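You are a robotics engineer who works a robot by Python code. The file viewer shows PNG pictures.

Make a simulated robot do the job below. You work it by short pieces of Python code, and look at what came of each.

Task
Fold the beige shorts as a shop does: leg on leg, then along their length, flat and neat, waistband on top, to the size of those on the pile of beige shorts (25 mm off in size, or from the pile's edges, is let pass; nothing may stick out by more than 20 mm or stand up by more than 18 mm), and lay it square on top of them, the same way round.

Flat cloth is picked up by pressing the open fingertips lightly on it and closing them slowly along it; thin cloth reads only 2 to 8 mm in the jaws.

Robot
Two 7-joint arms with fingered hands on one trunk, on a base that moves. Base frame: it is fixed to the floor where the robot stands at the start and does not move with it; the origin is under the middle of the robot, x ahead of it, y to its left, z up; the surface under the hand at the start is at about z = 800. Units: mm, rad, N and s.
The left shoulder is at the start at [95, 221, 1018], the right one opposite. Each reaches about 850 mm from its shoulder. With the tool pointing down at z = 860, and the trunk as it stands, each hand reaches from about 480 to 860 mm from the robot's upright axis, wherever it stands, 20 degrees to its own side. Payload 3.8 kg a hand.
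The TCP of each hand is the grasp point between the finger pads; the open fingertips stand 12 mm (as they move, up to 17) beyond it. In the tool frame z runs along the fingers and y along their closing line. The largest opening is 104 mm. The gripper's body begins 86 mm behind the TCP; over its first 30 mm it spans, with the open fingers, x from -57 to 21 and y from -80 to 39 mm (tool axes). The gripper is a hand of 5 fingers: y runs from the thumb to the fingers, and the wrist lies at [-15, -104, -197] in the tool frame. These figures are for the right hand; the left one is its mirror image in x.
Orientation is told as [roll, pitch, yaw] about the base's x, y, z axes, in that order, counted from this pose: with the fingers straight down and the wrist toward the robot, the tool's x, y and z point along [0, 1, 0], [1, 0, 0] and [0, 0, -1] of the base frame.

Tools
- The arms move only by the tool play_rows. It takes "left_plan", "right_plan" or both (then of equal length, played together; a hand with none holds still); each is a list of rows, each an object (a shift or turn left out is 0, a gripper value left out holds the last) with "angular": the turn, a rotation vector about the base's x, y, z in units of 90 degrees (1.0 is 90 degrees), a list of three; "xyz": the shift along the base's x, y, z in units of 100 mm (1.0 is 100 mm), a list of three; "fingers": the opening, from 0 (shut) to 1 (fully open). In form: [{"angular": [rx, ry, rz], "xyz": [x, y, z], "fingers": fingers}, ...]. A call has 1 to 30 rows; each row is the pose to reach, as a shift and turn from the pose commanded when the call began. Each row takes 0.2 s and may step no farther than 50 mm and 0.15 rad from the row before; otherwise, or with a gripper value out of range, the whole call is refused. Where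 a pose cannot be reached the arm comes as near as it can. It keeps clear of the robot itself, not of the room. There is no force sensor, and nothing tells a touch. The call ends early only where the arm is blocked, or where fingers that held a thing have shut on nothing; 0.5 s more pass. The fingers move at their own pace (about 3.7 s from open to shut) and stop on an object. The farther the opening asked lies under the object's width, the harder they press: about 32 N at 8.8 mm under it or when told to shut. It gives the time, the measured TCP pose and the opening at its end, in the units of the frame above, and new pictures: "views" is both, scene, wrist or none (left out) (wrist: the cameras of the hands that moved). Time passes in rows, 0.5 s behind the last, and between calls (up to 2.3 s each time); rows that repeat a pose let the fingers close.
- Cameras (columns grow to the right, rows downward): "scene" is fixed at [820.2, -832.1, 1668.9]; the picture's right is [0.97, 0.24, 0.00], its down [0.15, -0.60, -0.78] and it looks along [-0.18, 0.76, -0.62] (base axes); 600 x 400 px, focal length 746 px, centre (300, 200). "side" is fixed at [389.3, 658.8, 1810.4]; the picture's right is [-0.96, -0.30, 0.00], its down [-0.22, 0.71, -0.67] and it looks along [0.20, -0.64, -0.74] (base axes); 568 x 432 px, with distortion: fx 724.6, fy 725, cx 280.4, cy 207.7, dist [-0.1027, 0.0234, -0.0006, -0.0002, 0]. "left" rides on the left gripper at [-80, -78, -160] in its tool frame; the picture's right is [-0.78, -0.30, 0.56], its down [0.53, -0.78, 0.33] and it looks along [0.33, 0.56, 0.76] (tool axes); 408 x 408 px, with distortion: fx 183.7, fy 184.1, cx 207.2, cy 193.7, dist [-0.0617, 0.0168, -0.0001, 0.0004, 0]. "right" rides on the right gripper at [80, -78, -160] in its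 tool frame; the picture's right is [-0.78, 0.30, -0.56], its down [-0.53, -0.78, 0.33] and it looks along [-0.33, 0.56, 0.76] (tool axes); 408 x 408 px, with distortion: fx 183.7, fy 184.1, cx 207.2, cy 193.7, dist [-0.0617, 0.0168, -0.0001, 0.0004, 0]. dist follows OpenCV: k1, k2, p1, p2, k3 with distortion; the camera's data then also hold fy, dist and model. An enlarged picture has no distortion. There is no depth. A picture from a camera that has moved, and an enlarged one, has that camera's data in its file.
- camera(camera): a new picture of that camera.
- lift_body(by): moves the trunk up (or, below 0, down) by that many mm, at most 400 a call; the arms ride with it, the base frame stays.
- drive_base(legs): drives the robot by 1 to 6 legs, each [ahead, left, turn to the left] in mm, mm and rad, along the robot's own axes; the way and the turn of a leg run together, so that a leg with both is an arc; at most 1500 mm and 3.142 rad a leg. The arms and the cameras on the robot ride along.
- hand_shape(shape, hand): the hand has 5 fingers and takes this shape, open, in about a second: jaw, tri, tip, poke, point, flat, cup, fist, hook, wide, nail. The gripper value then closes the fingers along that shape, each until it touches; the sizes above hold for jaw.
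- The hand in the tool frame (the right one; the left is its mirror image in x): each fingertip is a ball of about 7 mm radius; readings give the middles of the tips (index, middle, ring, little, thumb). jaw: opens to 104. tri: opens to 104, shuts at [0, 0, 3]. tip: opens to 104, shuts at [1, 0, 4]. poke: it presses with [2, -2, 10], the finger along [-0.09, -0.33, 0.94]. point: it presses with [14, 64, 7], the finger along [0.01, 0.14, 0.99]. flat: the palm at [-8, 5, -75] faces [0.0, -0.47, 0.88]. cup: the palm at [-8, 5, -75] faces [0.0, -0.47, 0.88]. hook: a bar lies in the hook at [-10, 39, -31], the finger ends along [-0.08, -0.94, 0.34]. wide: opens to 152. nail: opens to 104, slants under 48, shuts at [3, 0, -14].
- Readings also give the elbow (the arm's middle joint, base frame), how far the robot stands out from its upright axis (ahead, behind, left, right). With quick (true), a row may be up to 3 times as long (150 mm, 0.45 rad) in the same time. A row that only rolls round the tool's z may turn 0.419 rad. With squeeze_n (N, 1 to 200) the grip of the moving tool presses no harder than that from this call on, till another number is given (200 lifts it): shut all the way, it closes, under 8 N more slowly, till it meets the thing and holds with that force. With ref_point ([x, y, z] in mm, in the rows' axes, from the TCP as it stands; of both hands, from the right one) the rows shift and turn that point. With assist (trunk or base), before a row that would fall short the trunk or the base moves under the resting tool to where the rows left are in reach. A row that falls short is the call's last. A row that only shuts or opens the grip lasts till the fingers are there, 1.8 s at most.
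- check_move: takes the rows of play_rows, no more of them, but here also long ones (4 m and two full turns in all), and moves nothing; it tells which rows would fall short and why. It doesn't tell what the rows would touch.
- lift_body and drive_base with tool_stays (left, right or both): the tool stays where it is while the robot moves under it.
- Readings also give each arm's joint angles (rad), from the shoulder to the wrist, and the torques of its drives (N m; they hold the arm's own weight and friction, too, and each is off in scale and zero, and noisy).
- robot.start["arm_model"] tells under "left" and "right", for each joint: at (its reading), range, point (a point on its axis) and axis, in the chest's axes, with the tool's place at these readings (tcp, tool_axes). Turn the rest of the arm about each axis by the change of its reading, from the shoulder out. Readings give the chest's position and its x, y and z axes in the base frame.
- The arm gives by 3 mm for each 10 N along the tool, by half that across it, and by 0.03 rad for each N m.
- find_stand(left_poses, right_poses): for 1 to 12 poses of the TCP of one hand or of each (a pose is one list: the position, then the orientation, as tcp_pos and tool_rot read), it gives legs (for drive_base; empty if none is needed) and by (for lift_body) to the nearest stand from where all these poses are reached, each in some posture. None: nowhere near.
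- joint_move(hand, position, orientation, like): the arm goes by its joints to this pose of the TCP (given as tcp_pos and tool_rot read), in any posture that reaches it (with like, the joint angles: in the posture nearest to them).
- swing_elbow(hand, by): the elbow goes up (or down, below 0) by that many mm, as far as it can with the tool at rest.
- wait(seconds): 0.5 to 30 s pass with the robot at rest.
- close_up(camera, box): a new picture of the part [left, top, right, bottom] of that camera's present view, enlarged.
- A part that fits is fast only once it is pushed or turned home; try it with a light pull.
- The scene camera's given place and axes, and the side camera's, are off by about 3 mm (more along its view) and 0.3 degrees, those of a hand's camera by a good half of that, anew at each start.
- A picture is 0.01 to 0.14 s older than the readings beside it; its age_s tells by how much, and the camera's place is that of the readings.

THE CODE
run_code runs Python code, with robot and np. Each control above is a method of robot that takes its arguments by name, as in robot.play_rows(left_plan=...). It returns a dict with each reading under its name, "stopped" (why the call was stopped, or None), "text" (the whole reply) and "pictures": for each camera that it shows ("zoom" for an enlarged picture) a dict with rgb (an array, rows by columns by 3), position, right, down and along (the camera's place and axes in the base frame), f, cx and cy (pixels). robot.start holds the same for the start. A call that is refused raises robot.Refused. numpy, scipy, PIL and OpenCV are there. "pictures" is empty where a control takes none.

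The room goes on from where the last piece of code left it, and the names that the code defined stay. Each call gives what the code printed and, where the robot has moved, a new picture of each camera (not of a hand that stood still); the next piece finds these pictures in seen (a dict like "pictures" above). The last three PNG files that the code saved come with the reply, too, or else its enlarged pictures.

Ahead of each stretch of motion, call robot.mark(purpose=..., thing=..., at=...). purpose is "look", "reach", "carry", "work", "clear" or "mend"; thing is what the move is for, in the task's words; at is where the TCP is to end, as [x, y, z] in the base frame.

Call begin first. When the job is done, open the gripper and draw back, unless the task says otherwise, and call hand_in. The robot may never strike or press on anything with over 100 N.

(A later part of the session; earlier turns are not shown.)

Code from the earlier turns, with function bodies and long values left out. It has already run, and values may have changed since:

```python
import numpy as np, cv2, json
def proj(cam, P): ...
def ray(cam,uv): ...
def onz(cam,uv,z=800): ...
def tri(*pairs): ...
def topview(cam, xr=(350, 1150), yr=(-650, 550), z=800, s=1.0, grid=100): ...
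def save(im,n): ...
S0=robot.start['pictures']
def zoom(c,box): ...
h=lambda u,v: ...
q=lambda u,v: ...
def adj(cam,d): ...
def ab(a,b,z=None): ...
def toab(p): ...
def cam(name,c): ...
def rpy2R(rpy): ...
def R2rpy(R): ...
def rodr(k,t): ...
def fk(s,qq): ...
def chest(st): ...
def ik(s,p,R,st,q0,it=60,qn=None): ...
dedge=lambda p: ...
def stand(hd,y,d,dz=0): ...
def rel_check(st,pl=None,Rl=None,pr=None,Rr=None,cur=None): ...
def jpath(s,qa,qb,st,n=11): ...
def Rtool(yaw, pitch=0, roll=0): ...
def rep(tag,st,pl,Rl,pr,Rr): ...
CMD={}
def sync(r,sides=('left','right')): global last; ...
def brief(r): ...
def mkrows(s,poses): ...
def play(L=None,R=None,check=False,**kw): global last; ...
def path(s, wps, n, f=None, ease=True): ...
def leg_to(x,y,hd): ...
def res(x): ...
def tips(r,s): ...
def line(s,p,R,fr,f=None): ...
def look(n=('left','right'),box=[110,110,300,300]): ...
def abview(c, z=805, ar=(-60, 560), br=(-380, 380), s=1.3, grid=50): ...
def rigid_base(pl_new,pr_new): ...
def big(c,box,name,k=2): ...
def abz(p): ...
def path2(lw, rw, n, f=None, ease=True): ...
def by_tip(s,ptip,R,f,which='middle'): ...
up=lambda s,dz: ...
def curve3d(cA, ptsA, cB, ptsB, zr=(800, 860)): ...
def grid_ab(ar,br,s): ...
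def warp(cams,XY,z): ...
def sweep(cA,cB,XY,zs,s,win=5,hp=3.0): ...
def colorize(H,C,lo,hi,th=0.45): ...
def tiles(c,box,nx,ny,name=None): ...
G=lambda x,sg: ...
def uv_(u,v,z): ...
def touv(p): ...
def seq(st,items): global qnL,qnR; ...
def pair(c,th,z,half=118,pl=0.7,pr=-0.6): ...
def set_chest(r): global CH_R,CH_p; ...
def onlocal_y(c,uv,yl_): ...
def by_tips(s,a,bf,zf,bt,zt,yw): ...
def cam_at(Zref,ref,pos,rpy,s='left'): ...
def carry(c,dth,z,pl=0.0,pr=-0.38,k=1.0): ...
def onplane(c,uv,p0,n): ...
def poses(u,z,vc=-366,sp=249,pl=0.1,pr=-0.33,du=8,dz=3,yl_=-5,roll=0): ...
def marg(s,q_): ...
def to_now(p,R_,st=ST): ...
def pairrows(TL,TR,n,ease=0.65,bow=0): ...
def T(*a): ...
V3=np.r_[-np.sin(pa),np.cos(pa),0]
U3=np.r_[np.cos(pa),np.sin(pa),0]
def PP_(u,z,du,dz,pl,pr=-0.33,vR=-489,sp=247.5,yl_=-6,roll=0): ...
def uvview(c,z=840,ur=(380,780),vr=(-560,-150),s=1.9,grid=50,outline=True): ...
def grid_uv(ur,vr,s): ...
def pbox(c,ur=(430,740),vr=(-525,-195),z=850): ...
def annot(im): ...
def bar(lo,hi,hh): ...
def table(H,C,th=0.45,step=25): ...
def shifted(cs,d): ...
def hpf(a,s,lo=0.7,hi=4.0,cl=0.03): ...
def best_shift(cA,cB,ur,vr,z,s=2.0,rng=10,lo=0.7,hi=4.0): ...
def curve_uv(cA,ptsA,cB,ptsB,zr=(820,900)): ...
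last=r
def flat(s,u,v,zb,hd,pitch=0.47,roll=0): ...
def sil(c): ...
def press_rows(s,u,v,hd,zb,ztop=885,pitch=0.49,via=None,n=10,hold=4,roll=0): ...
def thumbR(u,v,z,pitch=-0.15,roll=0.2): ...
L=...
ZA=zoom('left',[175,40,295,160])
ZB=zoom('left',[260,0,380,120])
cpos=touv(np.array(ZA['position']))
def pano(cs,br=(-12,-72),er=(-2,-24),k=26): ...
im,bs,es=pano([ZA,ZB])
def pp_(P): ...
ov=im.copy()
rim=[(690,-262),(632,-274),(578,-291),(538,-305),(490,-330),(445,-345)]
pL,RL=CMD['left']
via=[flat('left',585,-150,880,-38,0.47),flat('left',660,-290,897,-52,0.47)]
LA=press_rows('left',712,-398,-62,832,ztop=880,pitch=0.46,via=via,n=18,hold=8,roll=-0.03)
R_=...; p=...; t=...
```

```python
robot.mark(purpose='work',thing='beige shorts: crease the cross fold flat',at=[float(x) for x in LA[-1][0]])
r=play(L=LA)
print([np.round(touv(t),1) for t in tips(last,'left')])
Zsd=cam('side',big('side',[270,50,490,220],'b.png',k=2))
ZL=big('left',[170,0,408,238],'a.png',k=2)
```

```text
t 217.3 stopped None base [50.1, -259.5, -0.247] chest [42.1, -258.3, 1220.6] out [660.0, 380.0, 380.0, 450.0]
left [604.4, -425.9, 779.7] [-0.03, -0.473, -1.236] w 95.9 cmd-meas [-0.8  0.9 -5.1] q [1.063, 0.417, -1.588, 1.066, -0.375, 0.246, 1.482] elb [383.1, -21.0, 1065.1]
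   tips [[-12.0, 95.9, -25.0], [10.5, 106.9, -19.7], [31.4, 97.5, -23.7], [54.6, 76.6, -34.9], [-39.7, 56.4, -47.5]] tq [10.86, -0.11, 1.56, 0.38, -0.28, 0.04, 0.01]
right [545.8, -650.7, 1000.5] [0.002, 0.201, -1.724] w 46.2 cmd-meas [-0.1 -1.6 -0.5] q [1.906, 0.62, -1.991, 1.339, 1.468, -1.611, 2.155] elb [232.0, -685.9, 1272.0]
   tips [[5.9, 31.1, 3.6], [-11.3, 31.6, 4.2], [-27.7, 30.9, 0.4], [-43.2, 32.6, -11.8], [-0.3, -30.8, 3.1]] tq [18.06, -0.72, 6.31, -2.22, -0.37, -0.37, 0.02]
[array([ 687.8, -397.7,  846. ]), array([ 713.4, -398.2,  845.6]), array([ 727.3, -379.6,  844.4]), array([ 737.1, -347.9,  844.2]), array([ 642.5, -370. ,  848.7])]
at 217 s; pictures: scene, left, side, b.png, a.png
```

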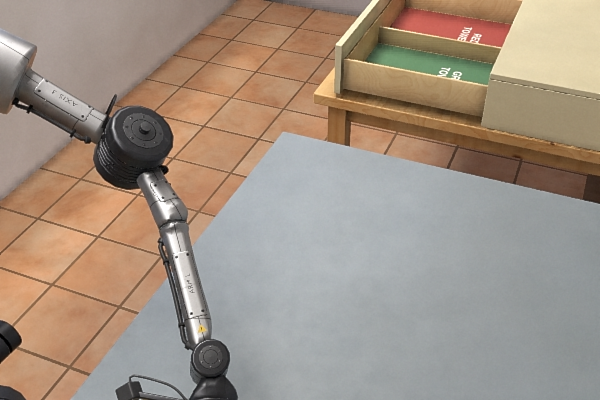

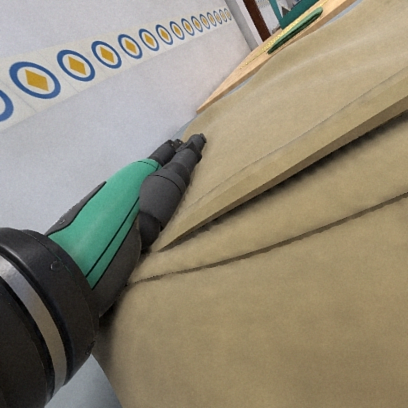

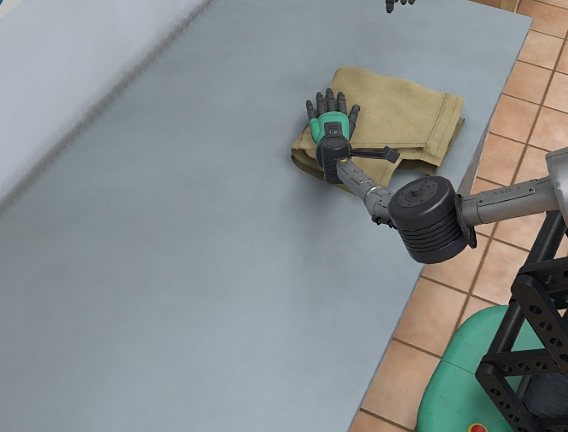

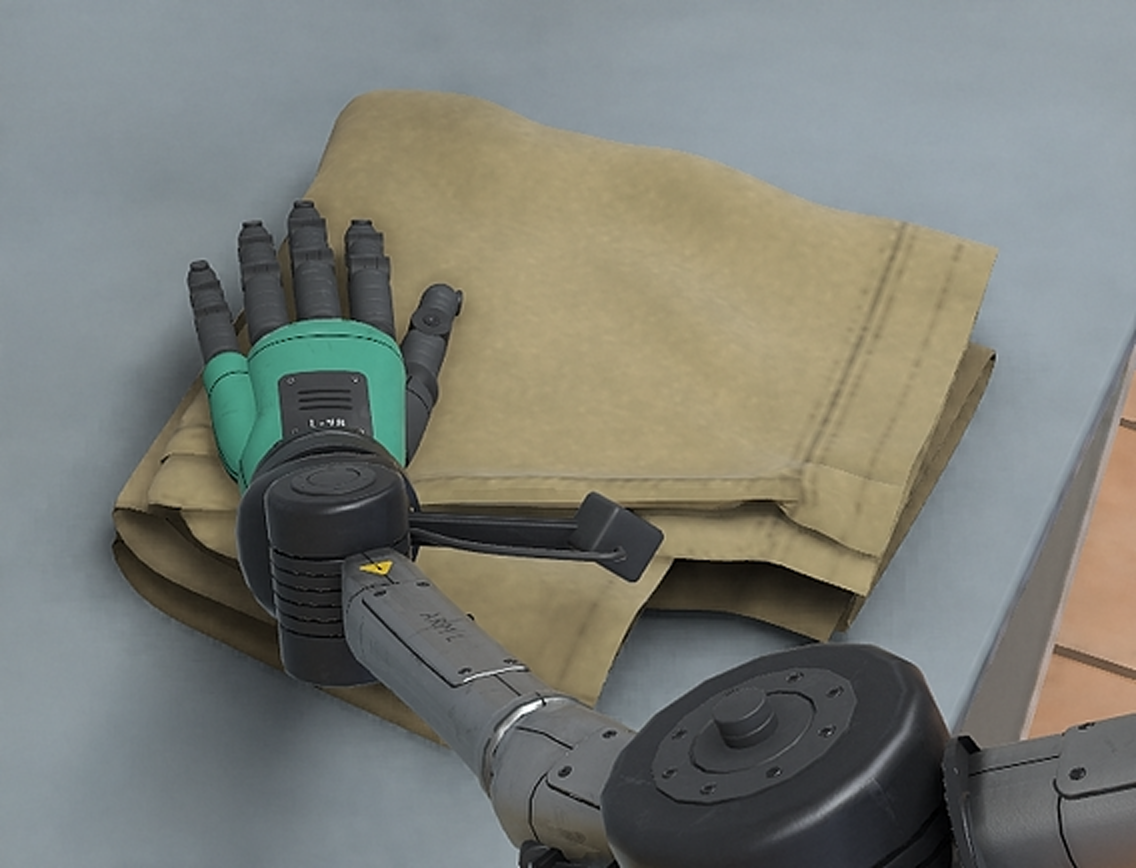

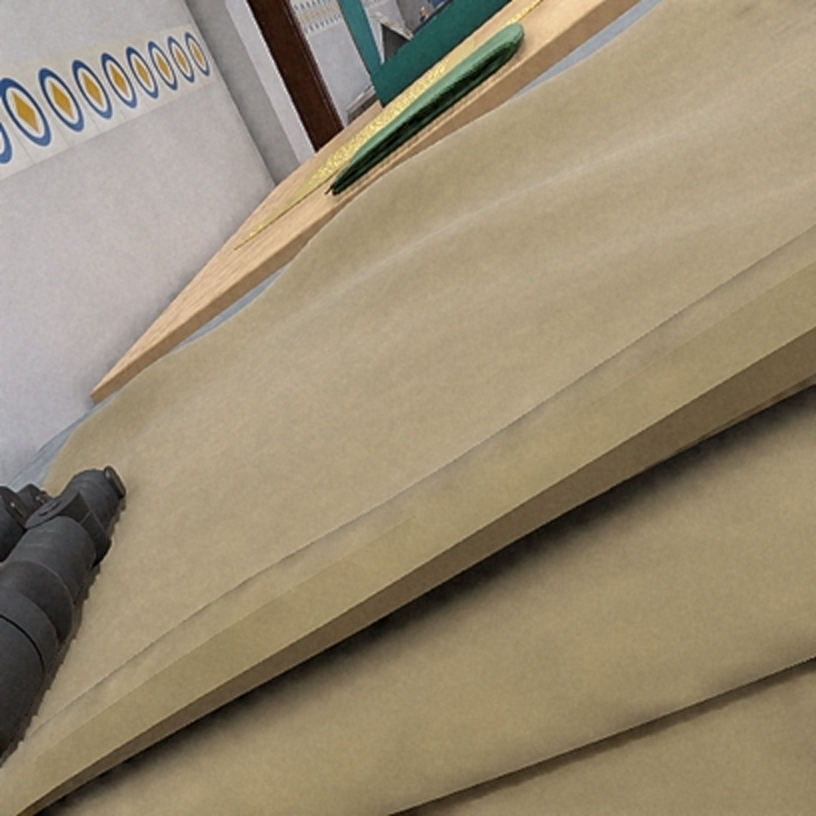

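```python
set_chest(last)
pL,RL=CMD['left']
LB=path('left',[(pL+[0,0,46],RL),flat('left',650,-460,892,-47,0.46),flat('left',603,-503,878,-35,0.46),flat('left',603,-503,852,-35,0.46)],15,f=1.0)
LB+=[(*flat('left',u,-503,z,-35,0.46),1.0) for u,z in [(603,845),(603,839),(603,835),(603,834),(600,834),(597,834),(594,834),(594,833),(594,833),(594,833),(594,833)]]
t=play(L=LB,check=True)
if t.startswith('every row'):
    robot.mark(purpose='work',thing='beige shorts: press the centre fold flat and square',at=[float(x) for x in LB[-1][0]])
    r=play(L=LB)
    print([np.round(touv(t),1) for t in tips(last,'left')])
    Zsd=cam('side',big('side',[270,50,490,220],'b.png',k=2))
    ZRb=zoom('right',[60,190,278,408])
    save(uvview(ZRb,848,(420,770),(-540,-280),2.6,20),'c.png')
```

```text
every row is in reach
left fingertips at the last pose, as now bent (base frame): [[486.0, -596.0, 840.0], [510.0, -588.0, 841.0], [517.0, -565.0, 840.0], [516.0, -532.0, 841.0], [435.0, -585.0, 843.0]]
t 223.0 stopped None base [50.0, -259.5, -0.247] chest [42.6, -258.3, 1220.7] out [610.0, 380.0, 310.0, 440.0]
left [441.3, -535.9, 778.0] [-0.006, -0.462, -0.764] w 95.9 cmd-meas [-1.4 -0.1 -2.7] q [1.086, 0.11, -1.927, 1.47, -0.271, -0.951, 1.772] elb [372.1, -107.8, 1054.0]
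   tips [[-12.0, 95.9, -25.0], [10.7, 105.5, -18.5], [32.0, 96.7, -24.6], [54.4, 76.1, -36.7], [-40.5, 57.2, -48.2]] tq [9.61, -4.3, 3.65, 2.88, -0.22, -0.02, 0.1]
right [546.2, -650.7, 1000.3] [0.002, 0.201, -1.724] w 46.2 cmd-meas [-0.5 -1.6 -0.3] q [1.906, 0.62, -1.991, 1.339, 1.468, -1.611, 2.155] elb [232.0, -685.9, 1272.0]
   tips [[5.9, 31.1, 3.6], [-11.3, 31.6, 4.2], [-27.7, 30.9, 0.4], [-43.2, 32.6, -11.8], [-0.3, -30.8, 3.1]] tq [17.94, -0.83, 6.3, -2.28, -0.36, -0.37, 0.02]
[array([ 573.4, -513.6,  843.2]), array([ 595.8, -501.6,  841.5]), array([ 599.4, -478.1,  843. ]), array([ 592.7, -446. ,  844.5]), array([ 520.2, -511.1,  846.9])]
at 223 s; pictures: scene, left, side, b.png, c.png
```

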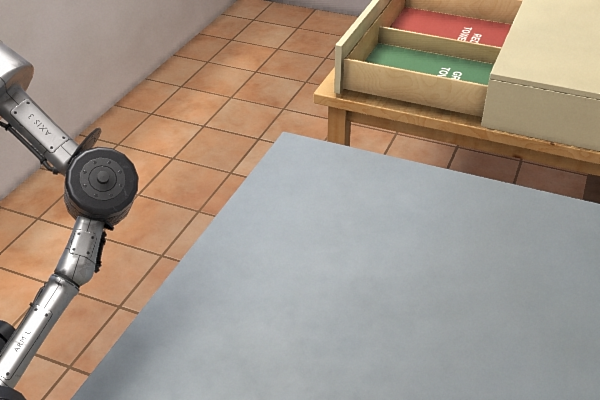

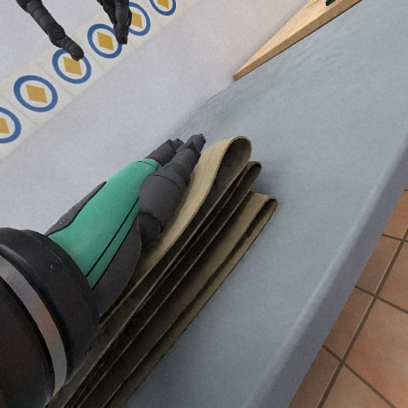

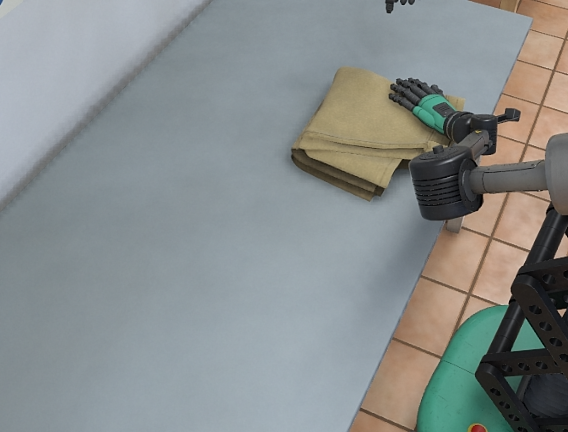

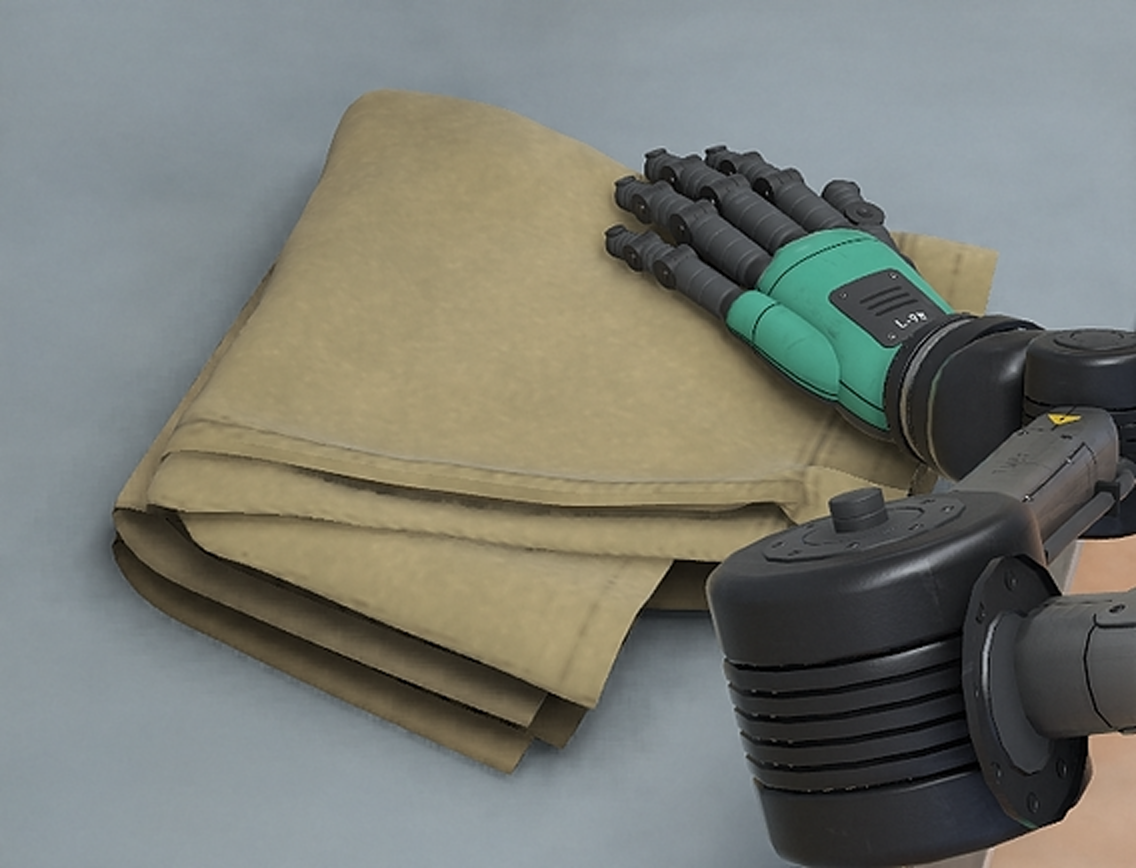

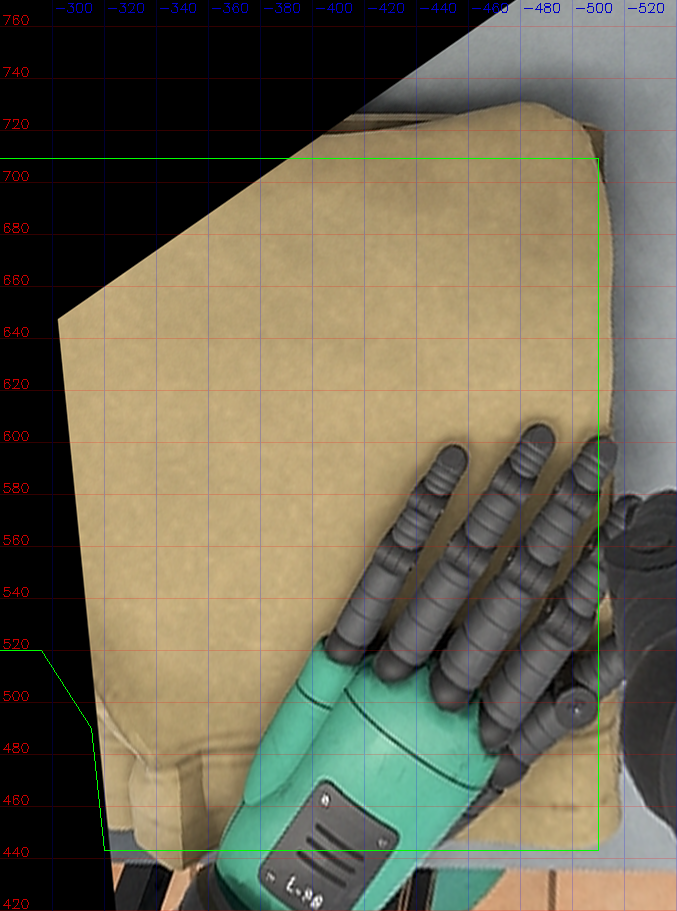

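```python
set_chest(last)
pL,RL=CMD['left']
L=path('left',[(pL+[0,0,46],RL),flat('left',595,-350,902,-35,0.47),flat('left',585,-185,885,-35,0.47),flat('left',575,-130,838,-35,0.47)],20,f=1.0)
t=play(L=L,check=True)
if t.startswith('every row'):
    robot.mark(purpose='clear',thing='beige shorts on the pile',at=[float(x) for x in L[-1][0]])
    r=play(L=L)
    Zsd=cam('side',big('side',[270,50,490,220],'b.png',k=2))
    ZRb=zoom('right',[60,190,278,408])
    save(uvview(ZRb,848,(420,770),(-540,-280),2.6,20),'c.png')
    im_old=im.copy()
    ZA=zoom('left',[175,40,295,160]); ZB=zoom('left',[260,0,380,120])
    cpos=touv(np.array(ZA['position'])); print(cpos)
    im,bs,es=pano([ZA,ZB]); ov=im.copy()
    for z,col in ((850,(0,255,0)),(860,(255,0,0))):
        cv2.polylines(ov,[np.int32([pp_((*p,z)) for p in [(695,-260),(695,-330),(700,-400),(708,-450),(705,-490),(650,-498),(560,-498),(450,-500)]])],False,col,1)
    for z,col in ((850,(0,200,255)),(860,(255,0,255))): cv2.polylines(ov,[np.int32([pp_((*p,z)) for p in rim])],False,col,1)
    save(np.vstack([im_old[:300],im[:300],ov[:300]]),'a.png')
```

```text
every row is in reach
left fingertips at the last pose, as now bent (base frame): [[525.0, -225.0, 845.0], [549.0, -216.0, 844.0], [558.0, -194.0, 845.0], [555.0, -160.0, 847.0], [474.0, -213.0, 847.0]]
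t 227.6 stopped None base [50.0, -259.5, -0.247] chest [42.8, -258.3, 1220.3] out [610.0, 380.0, 560.0, 450.0]
left [479.9, -164.8, 779.7] [0.0, -0.468, -0.771] w 95.9 cmd-meas [-0.6 -0.2 -0.3] q [1.08, 1.271, -2.025, 2.014, -1.126, -0.546, 2.279] elb [286.0, 188.0, 1146.9]
   tips [[-12.0, 95.9, -25.0], [10.7, 105.5, -18.5], [33.1, 97.9, -23.9], [54.5, 76.6, -35.8], [-40.5, 57.1, -46.5]] tq [7.07, 2.33, 4.37, 3.16, -0.51, -0.89, 0.1]
right [546.3, -650.7, 1000.2] [0.002, 0.201, -1.724] w 46.2 cmd-meas [-0.6 -1.6 -0.2] q [1.908, 0.62, -1.99, 1.339, 1.468, -1.611, 2.155] elb [232.0, -685.9, 1272.0]
   tips [[5.9, 31.1, 3.6], [-11.3, 31.6, 4.2], [-27.7, 30.9, 0.4], [-43.2, 32.6, -11.8], [-0.3, -30.8, 3.1]] tq [18.05, -1.19, 6.31, -2.27, -0.39, -0.36, 0.03]
[337.6 -73.1 886.9]
at 228 s; pictures: scene, left, side, b.png, c.png, a.png
```

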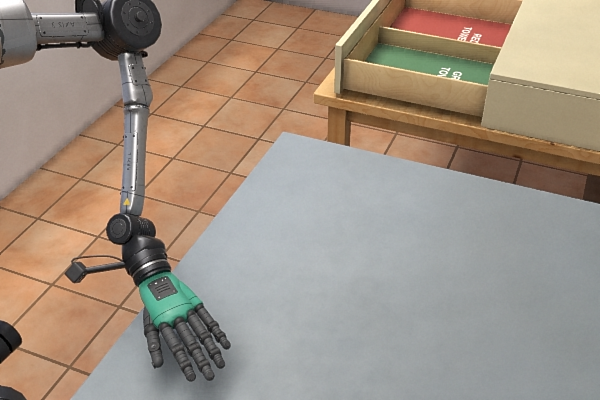

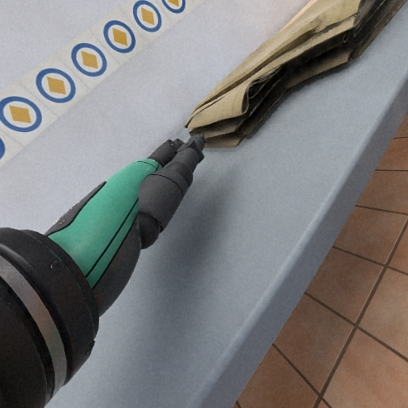

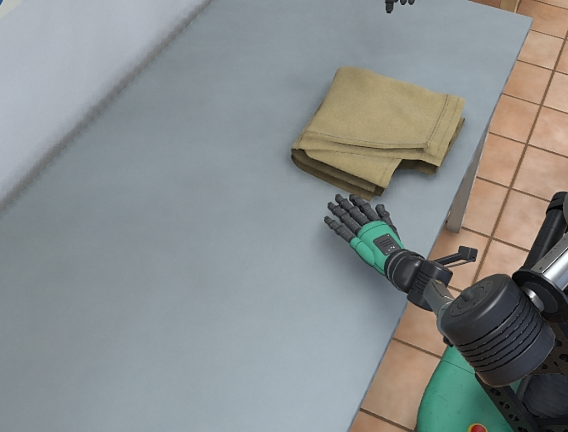

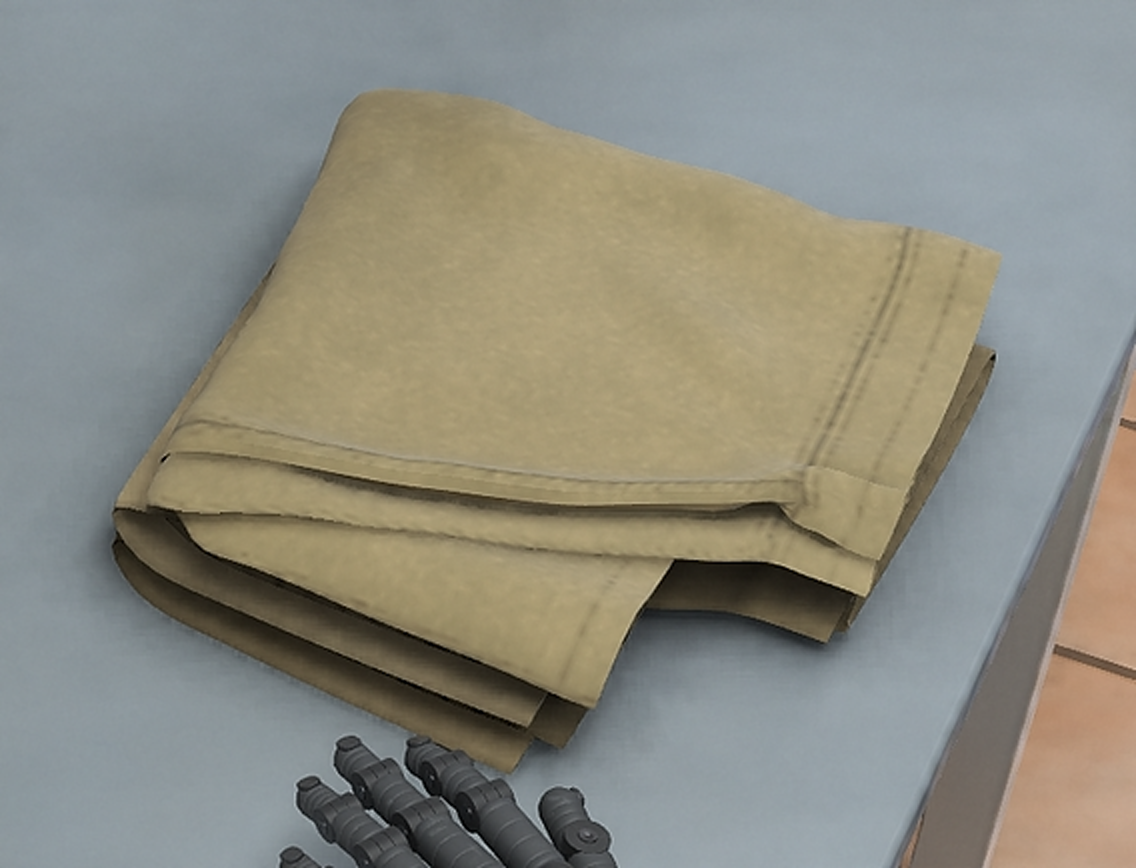

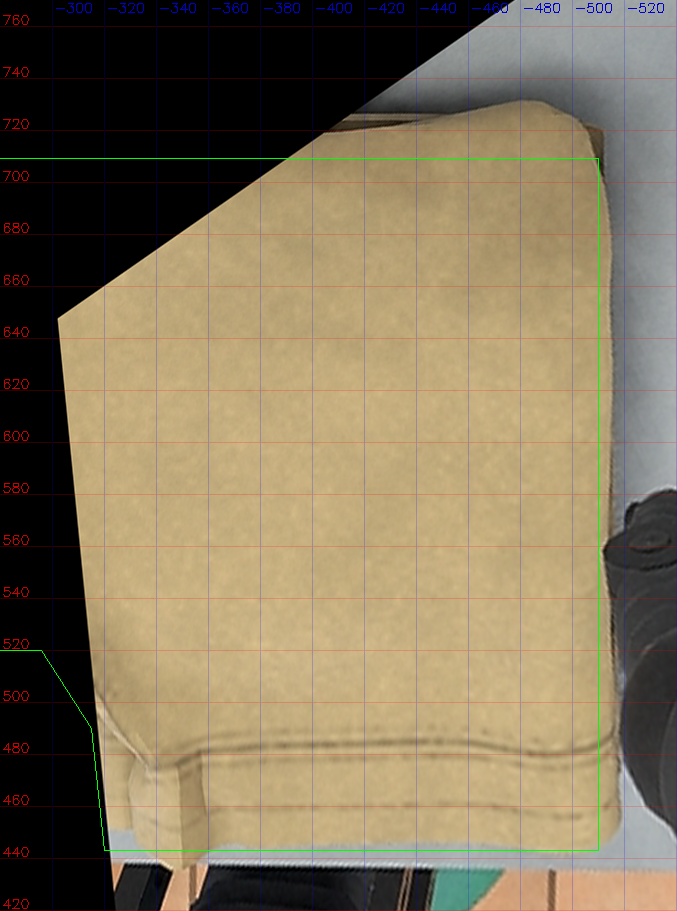

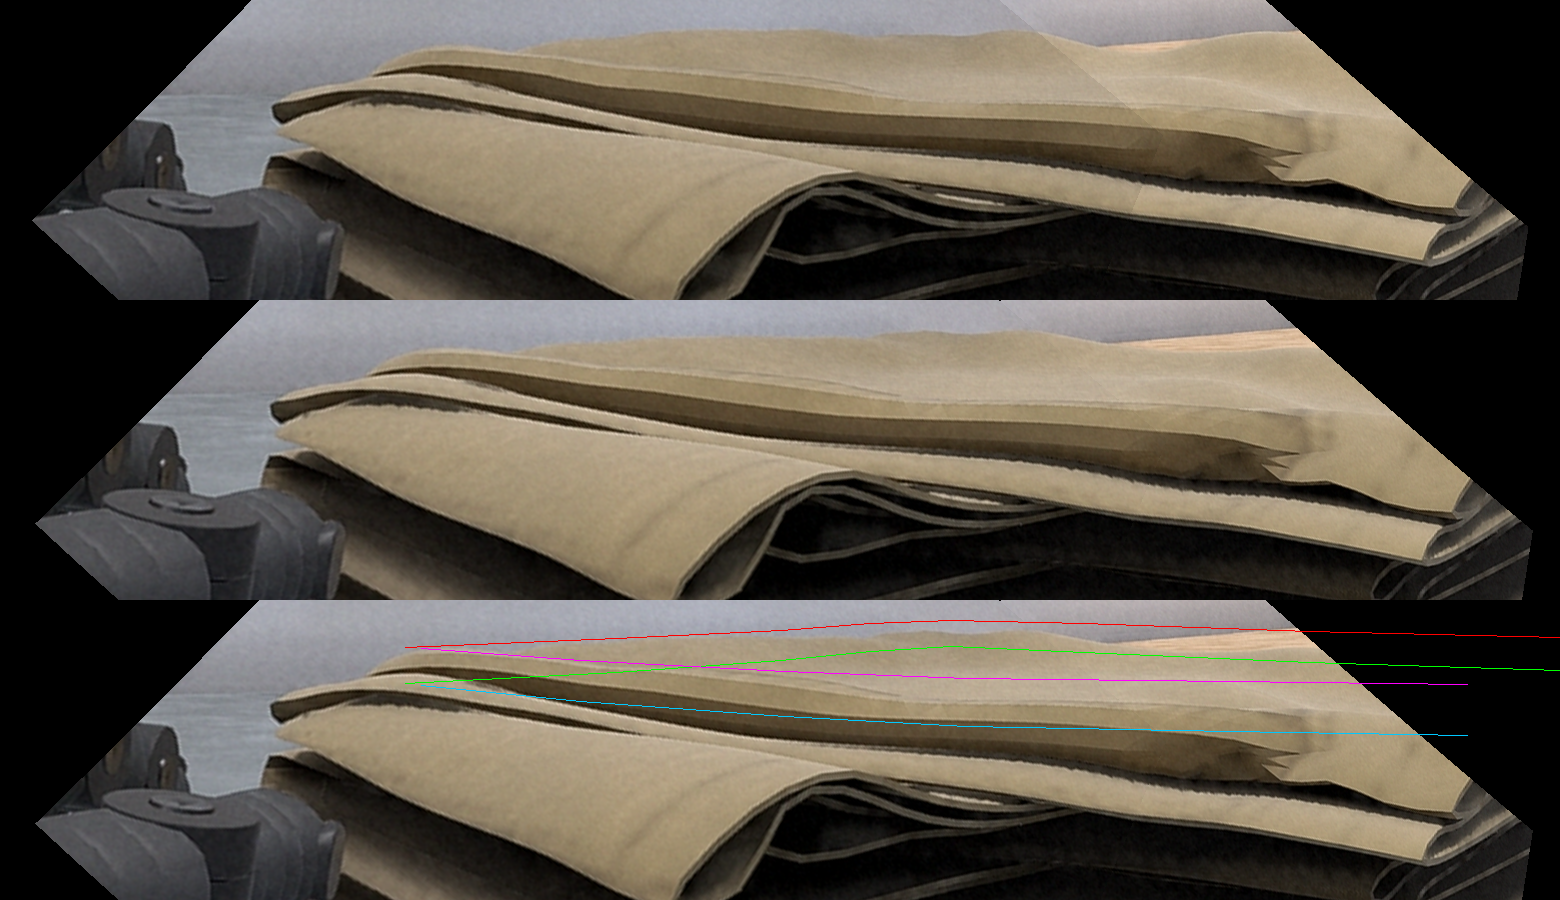

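```python
set_chest(last)
L=path('left',[flat('left',565,-100,890,-30,0.4),flat('left',560,-50,950,-20,0.25)],11,f=1.0)
R=path('right',[(uv_(570,-620,1020),Rtool(np.radians(-85),-0.1,0.0))],11,f=1.0)
t=play(L=L,R=R,check=True)
if t.startswith('every row'):
    robot.mark(purpose='clear',thing='beige shorts on the pile',at=[float(x) for x in R[-1][0]])
    r=play(L=L,R=R)
    Zsd=cam('side',big('side',[270,50,490,220],'b.png',k=2))
    save(np.hstack([uvview(Zsd,845,outline=False),uvview(cam('side',S0['side']),828,outline=False)]),'a.png')
```

```text
left hand would fall short: row 11 (row 11: joint 4 at its end (1 is at the shoulder); short by 7.0 mm and 0.017 rad; the last pose is in reach with the trunk moved by 50.0 mm; with assist the robot looks for a place from which the rows are in reach)
left fingertips at the last pose, as now bent (base frame): [[525.0, -149.0, 960.0], [546.0, -135.0, 956.0], [549.0, -111.0, 959.0], [538.0, -80.0, 965.0], [474.0, -153.0, 971.0]]
right fingertips at the last pose, as now bent (base frame): [[477.0, -729.0, 1013.0], [460.0, -731.0, 1013.0], [443.0, -733.0, 1017.0], [428.0, -737.0, 1028.0], [465.0, -668.0, 1020.0]]
at 228 s; pictures: scene, side
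```

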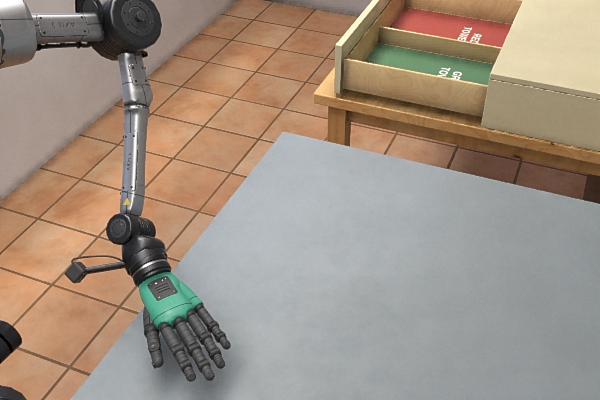

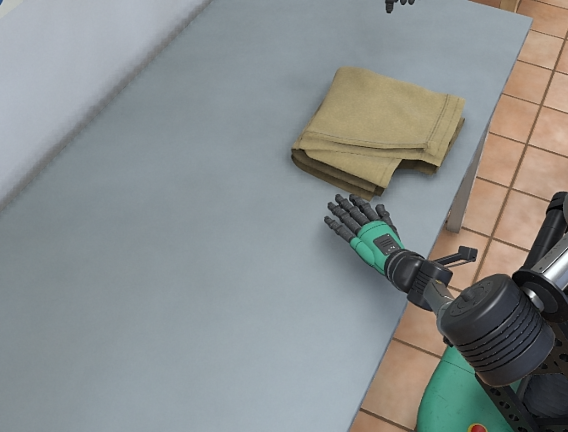

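```python
L=path('left',[flat('left',580,-100,890,-32,0.42),flat('left',600,-50,950,-25,0.3)],11,f=1.0)
R=path('right',[(uv_(570,-620,1020),Rtool(np.radians(-85),-0.1,0.0))],11,f=1.0)
t=play(L=L,R=R,check=True)
if t.startswith('every row'):
    robot.mark(purpose='clear',thing='beige shorts on the pile',at=[float(x) for x in R[-1][0]])
    r=play(L=L,R=R)
    Zsd=cam('side',big('side',[270,50,490,220],'b.png',k=2))
    save(np.hstack([uvview(Zsd,845,outline=False),uvview(cam('side',S0['side']),828,outline=False)]),'a.png')
```

```text
every row is in reach
left fingertips at the last pose, as now bent (base frame): [[564.0, -154.0, 959.0], [586.0, -141.0, 956.0], [591.0, -118.0, 959.0], [583.0, -86.0, 964.0], [512.0, -152.0, 969.0]]
right fingertips at the last pose, as now bent (base frame): [[477.0, -729.0, 1013.0], [460.0, -731.0, 1013.0], [443.0, -733.0, 1017.0], [428.0, -737.0, 1028.0], [465.0, -668.0, 1020.0]]
t 230.4 stopped None base [50.0, -259.5, -0.247] chest [42.6, -258.5, 1220.8] out [550.0, 380.0, 580.0, 520.0]
left [500.6, -97.4, 907.1] [-0.002, -0.298, -0.597] w 95.9 cmd-meas [-0.5  0.3 -0.2] q [1.239, 1.698, -1.761, 2.358, 0.182, -0.384, 1.185] elb [197.2, 233.9, 1216.1]
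   tips [[-12.0, 95.9, -25.0], [10.7, 105.5, -18.5], [33.1, 97.9, -23.9], [54.5, 76.6, -35.8], [-40.5, 57.1, -46.5]] tq [5.59, 1.75, 5.11, 1.95, -0.41, 0.38, 0.12]
right [467.5, -699.6, 1019.8] [-0.003, 0.103, -1.482] w 96.6 cmd-meas [-0.3 -1.1  0.2] q [2.061, 0.96, -2.066, 1.77, 1.279, -1.611, 2.005] elb [145.9, -743.0, 1282.0]
   tips [[6.1, 58.6, 3.2], [-10.8, 58.9, 4.1], [-27.0, 59.2, 0.1], [-43.2, 53.9, -17.8], [0.5, -58.7, 0.5]] tq [14.09, -3.04, 7.02, -2.1, -0.47, -0.3, 0.06]
at 231 s; pictures: scene, right, left, side, b.png, a.png
```

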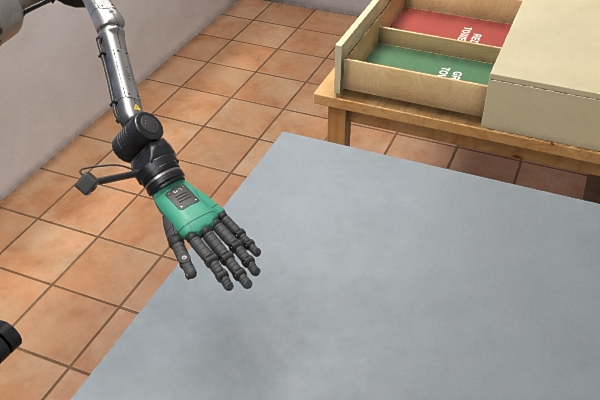

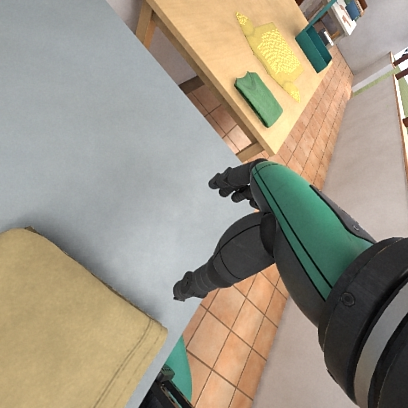

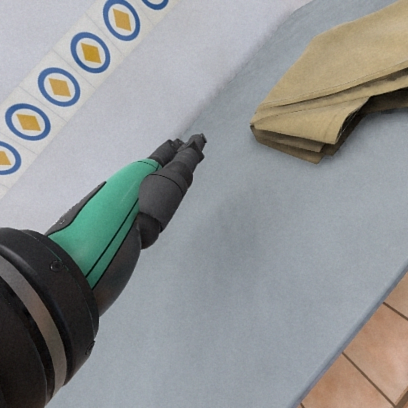

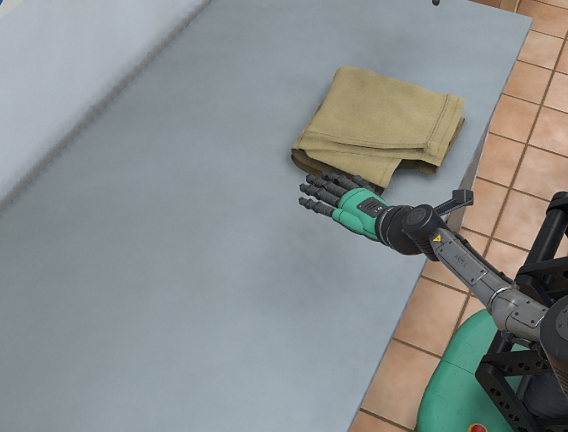

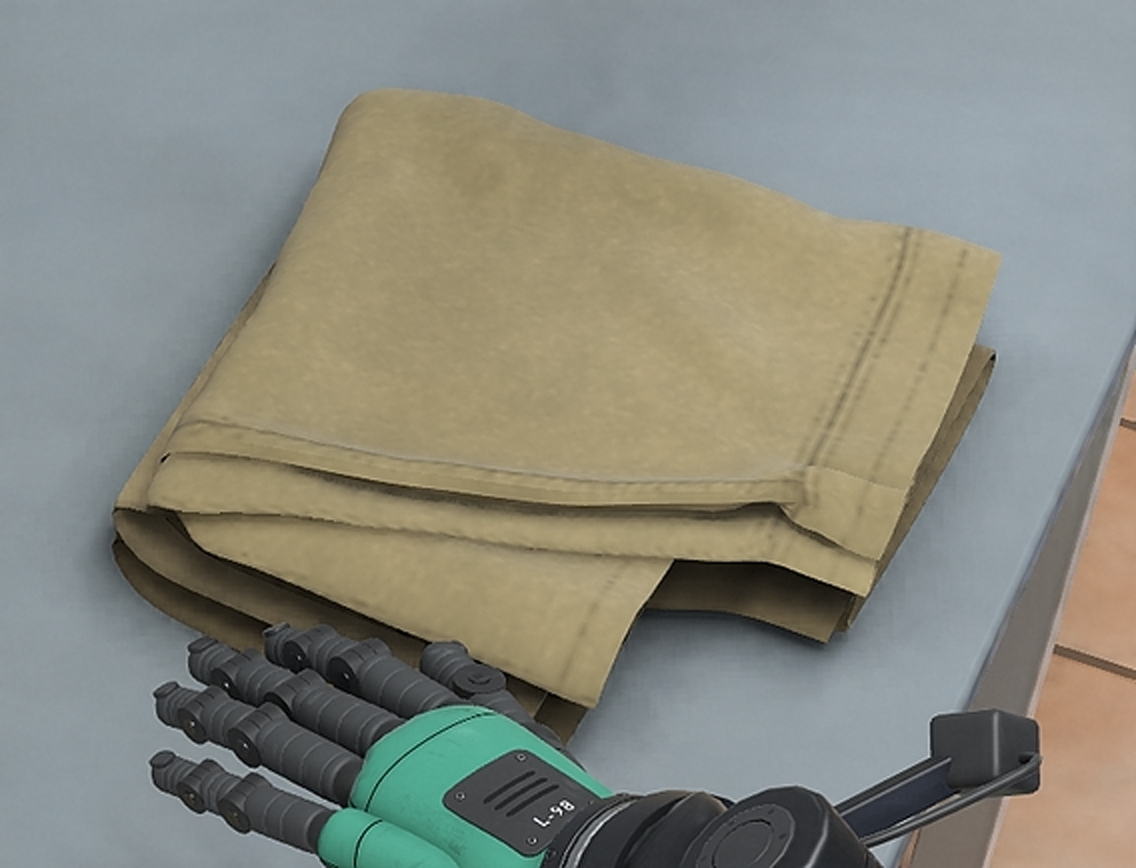

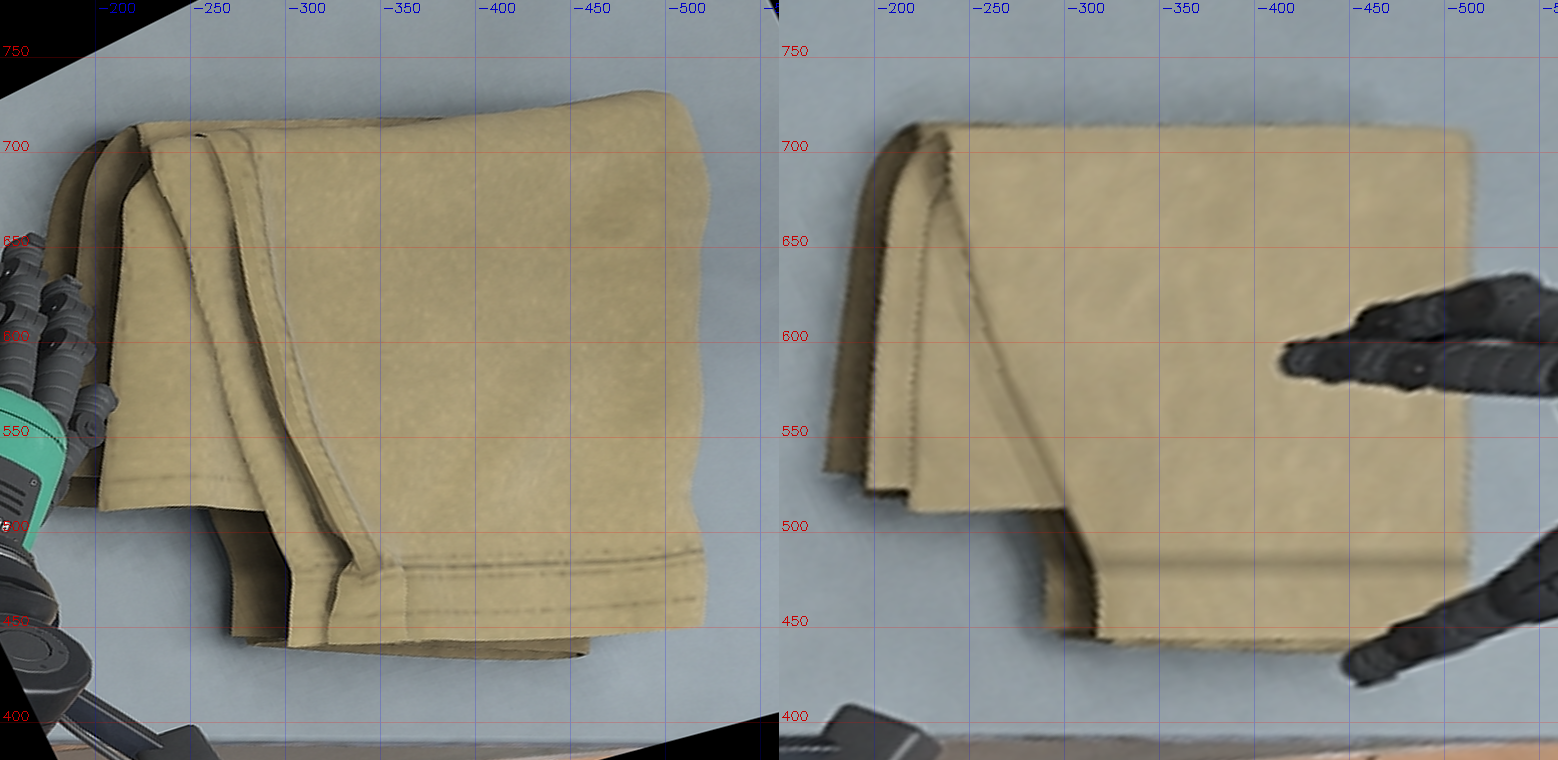

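Request:
hand_in()

```text
Handed in.
```

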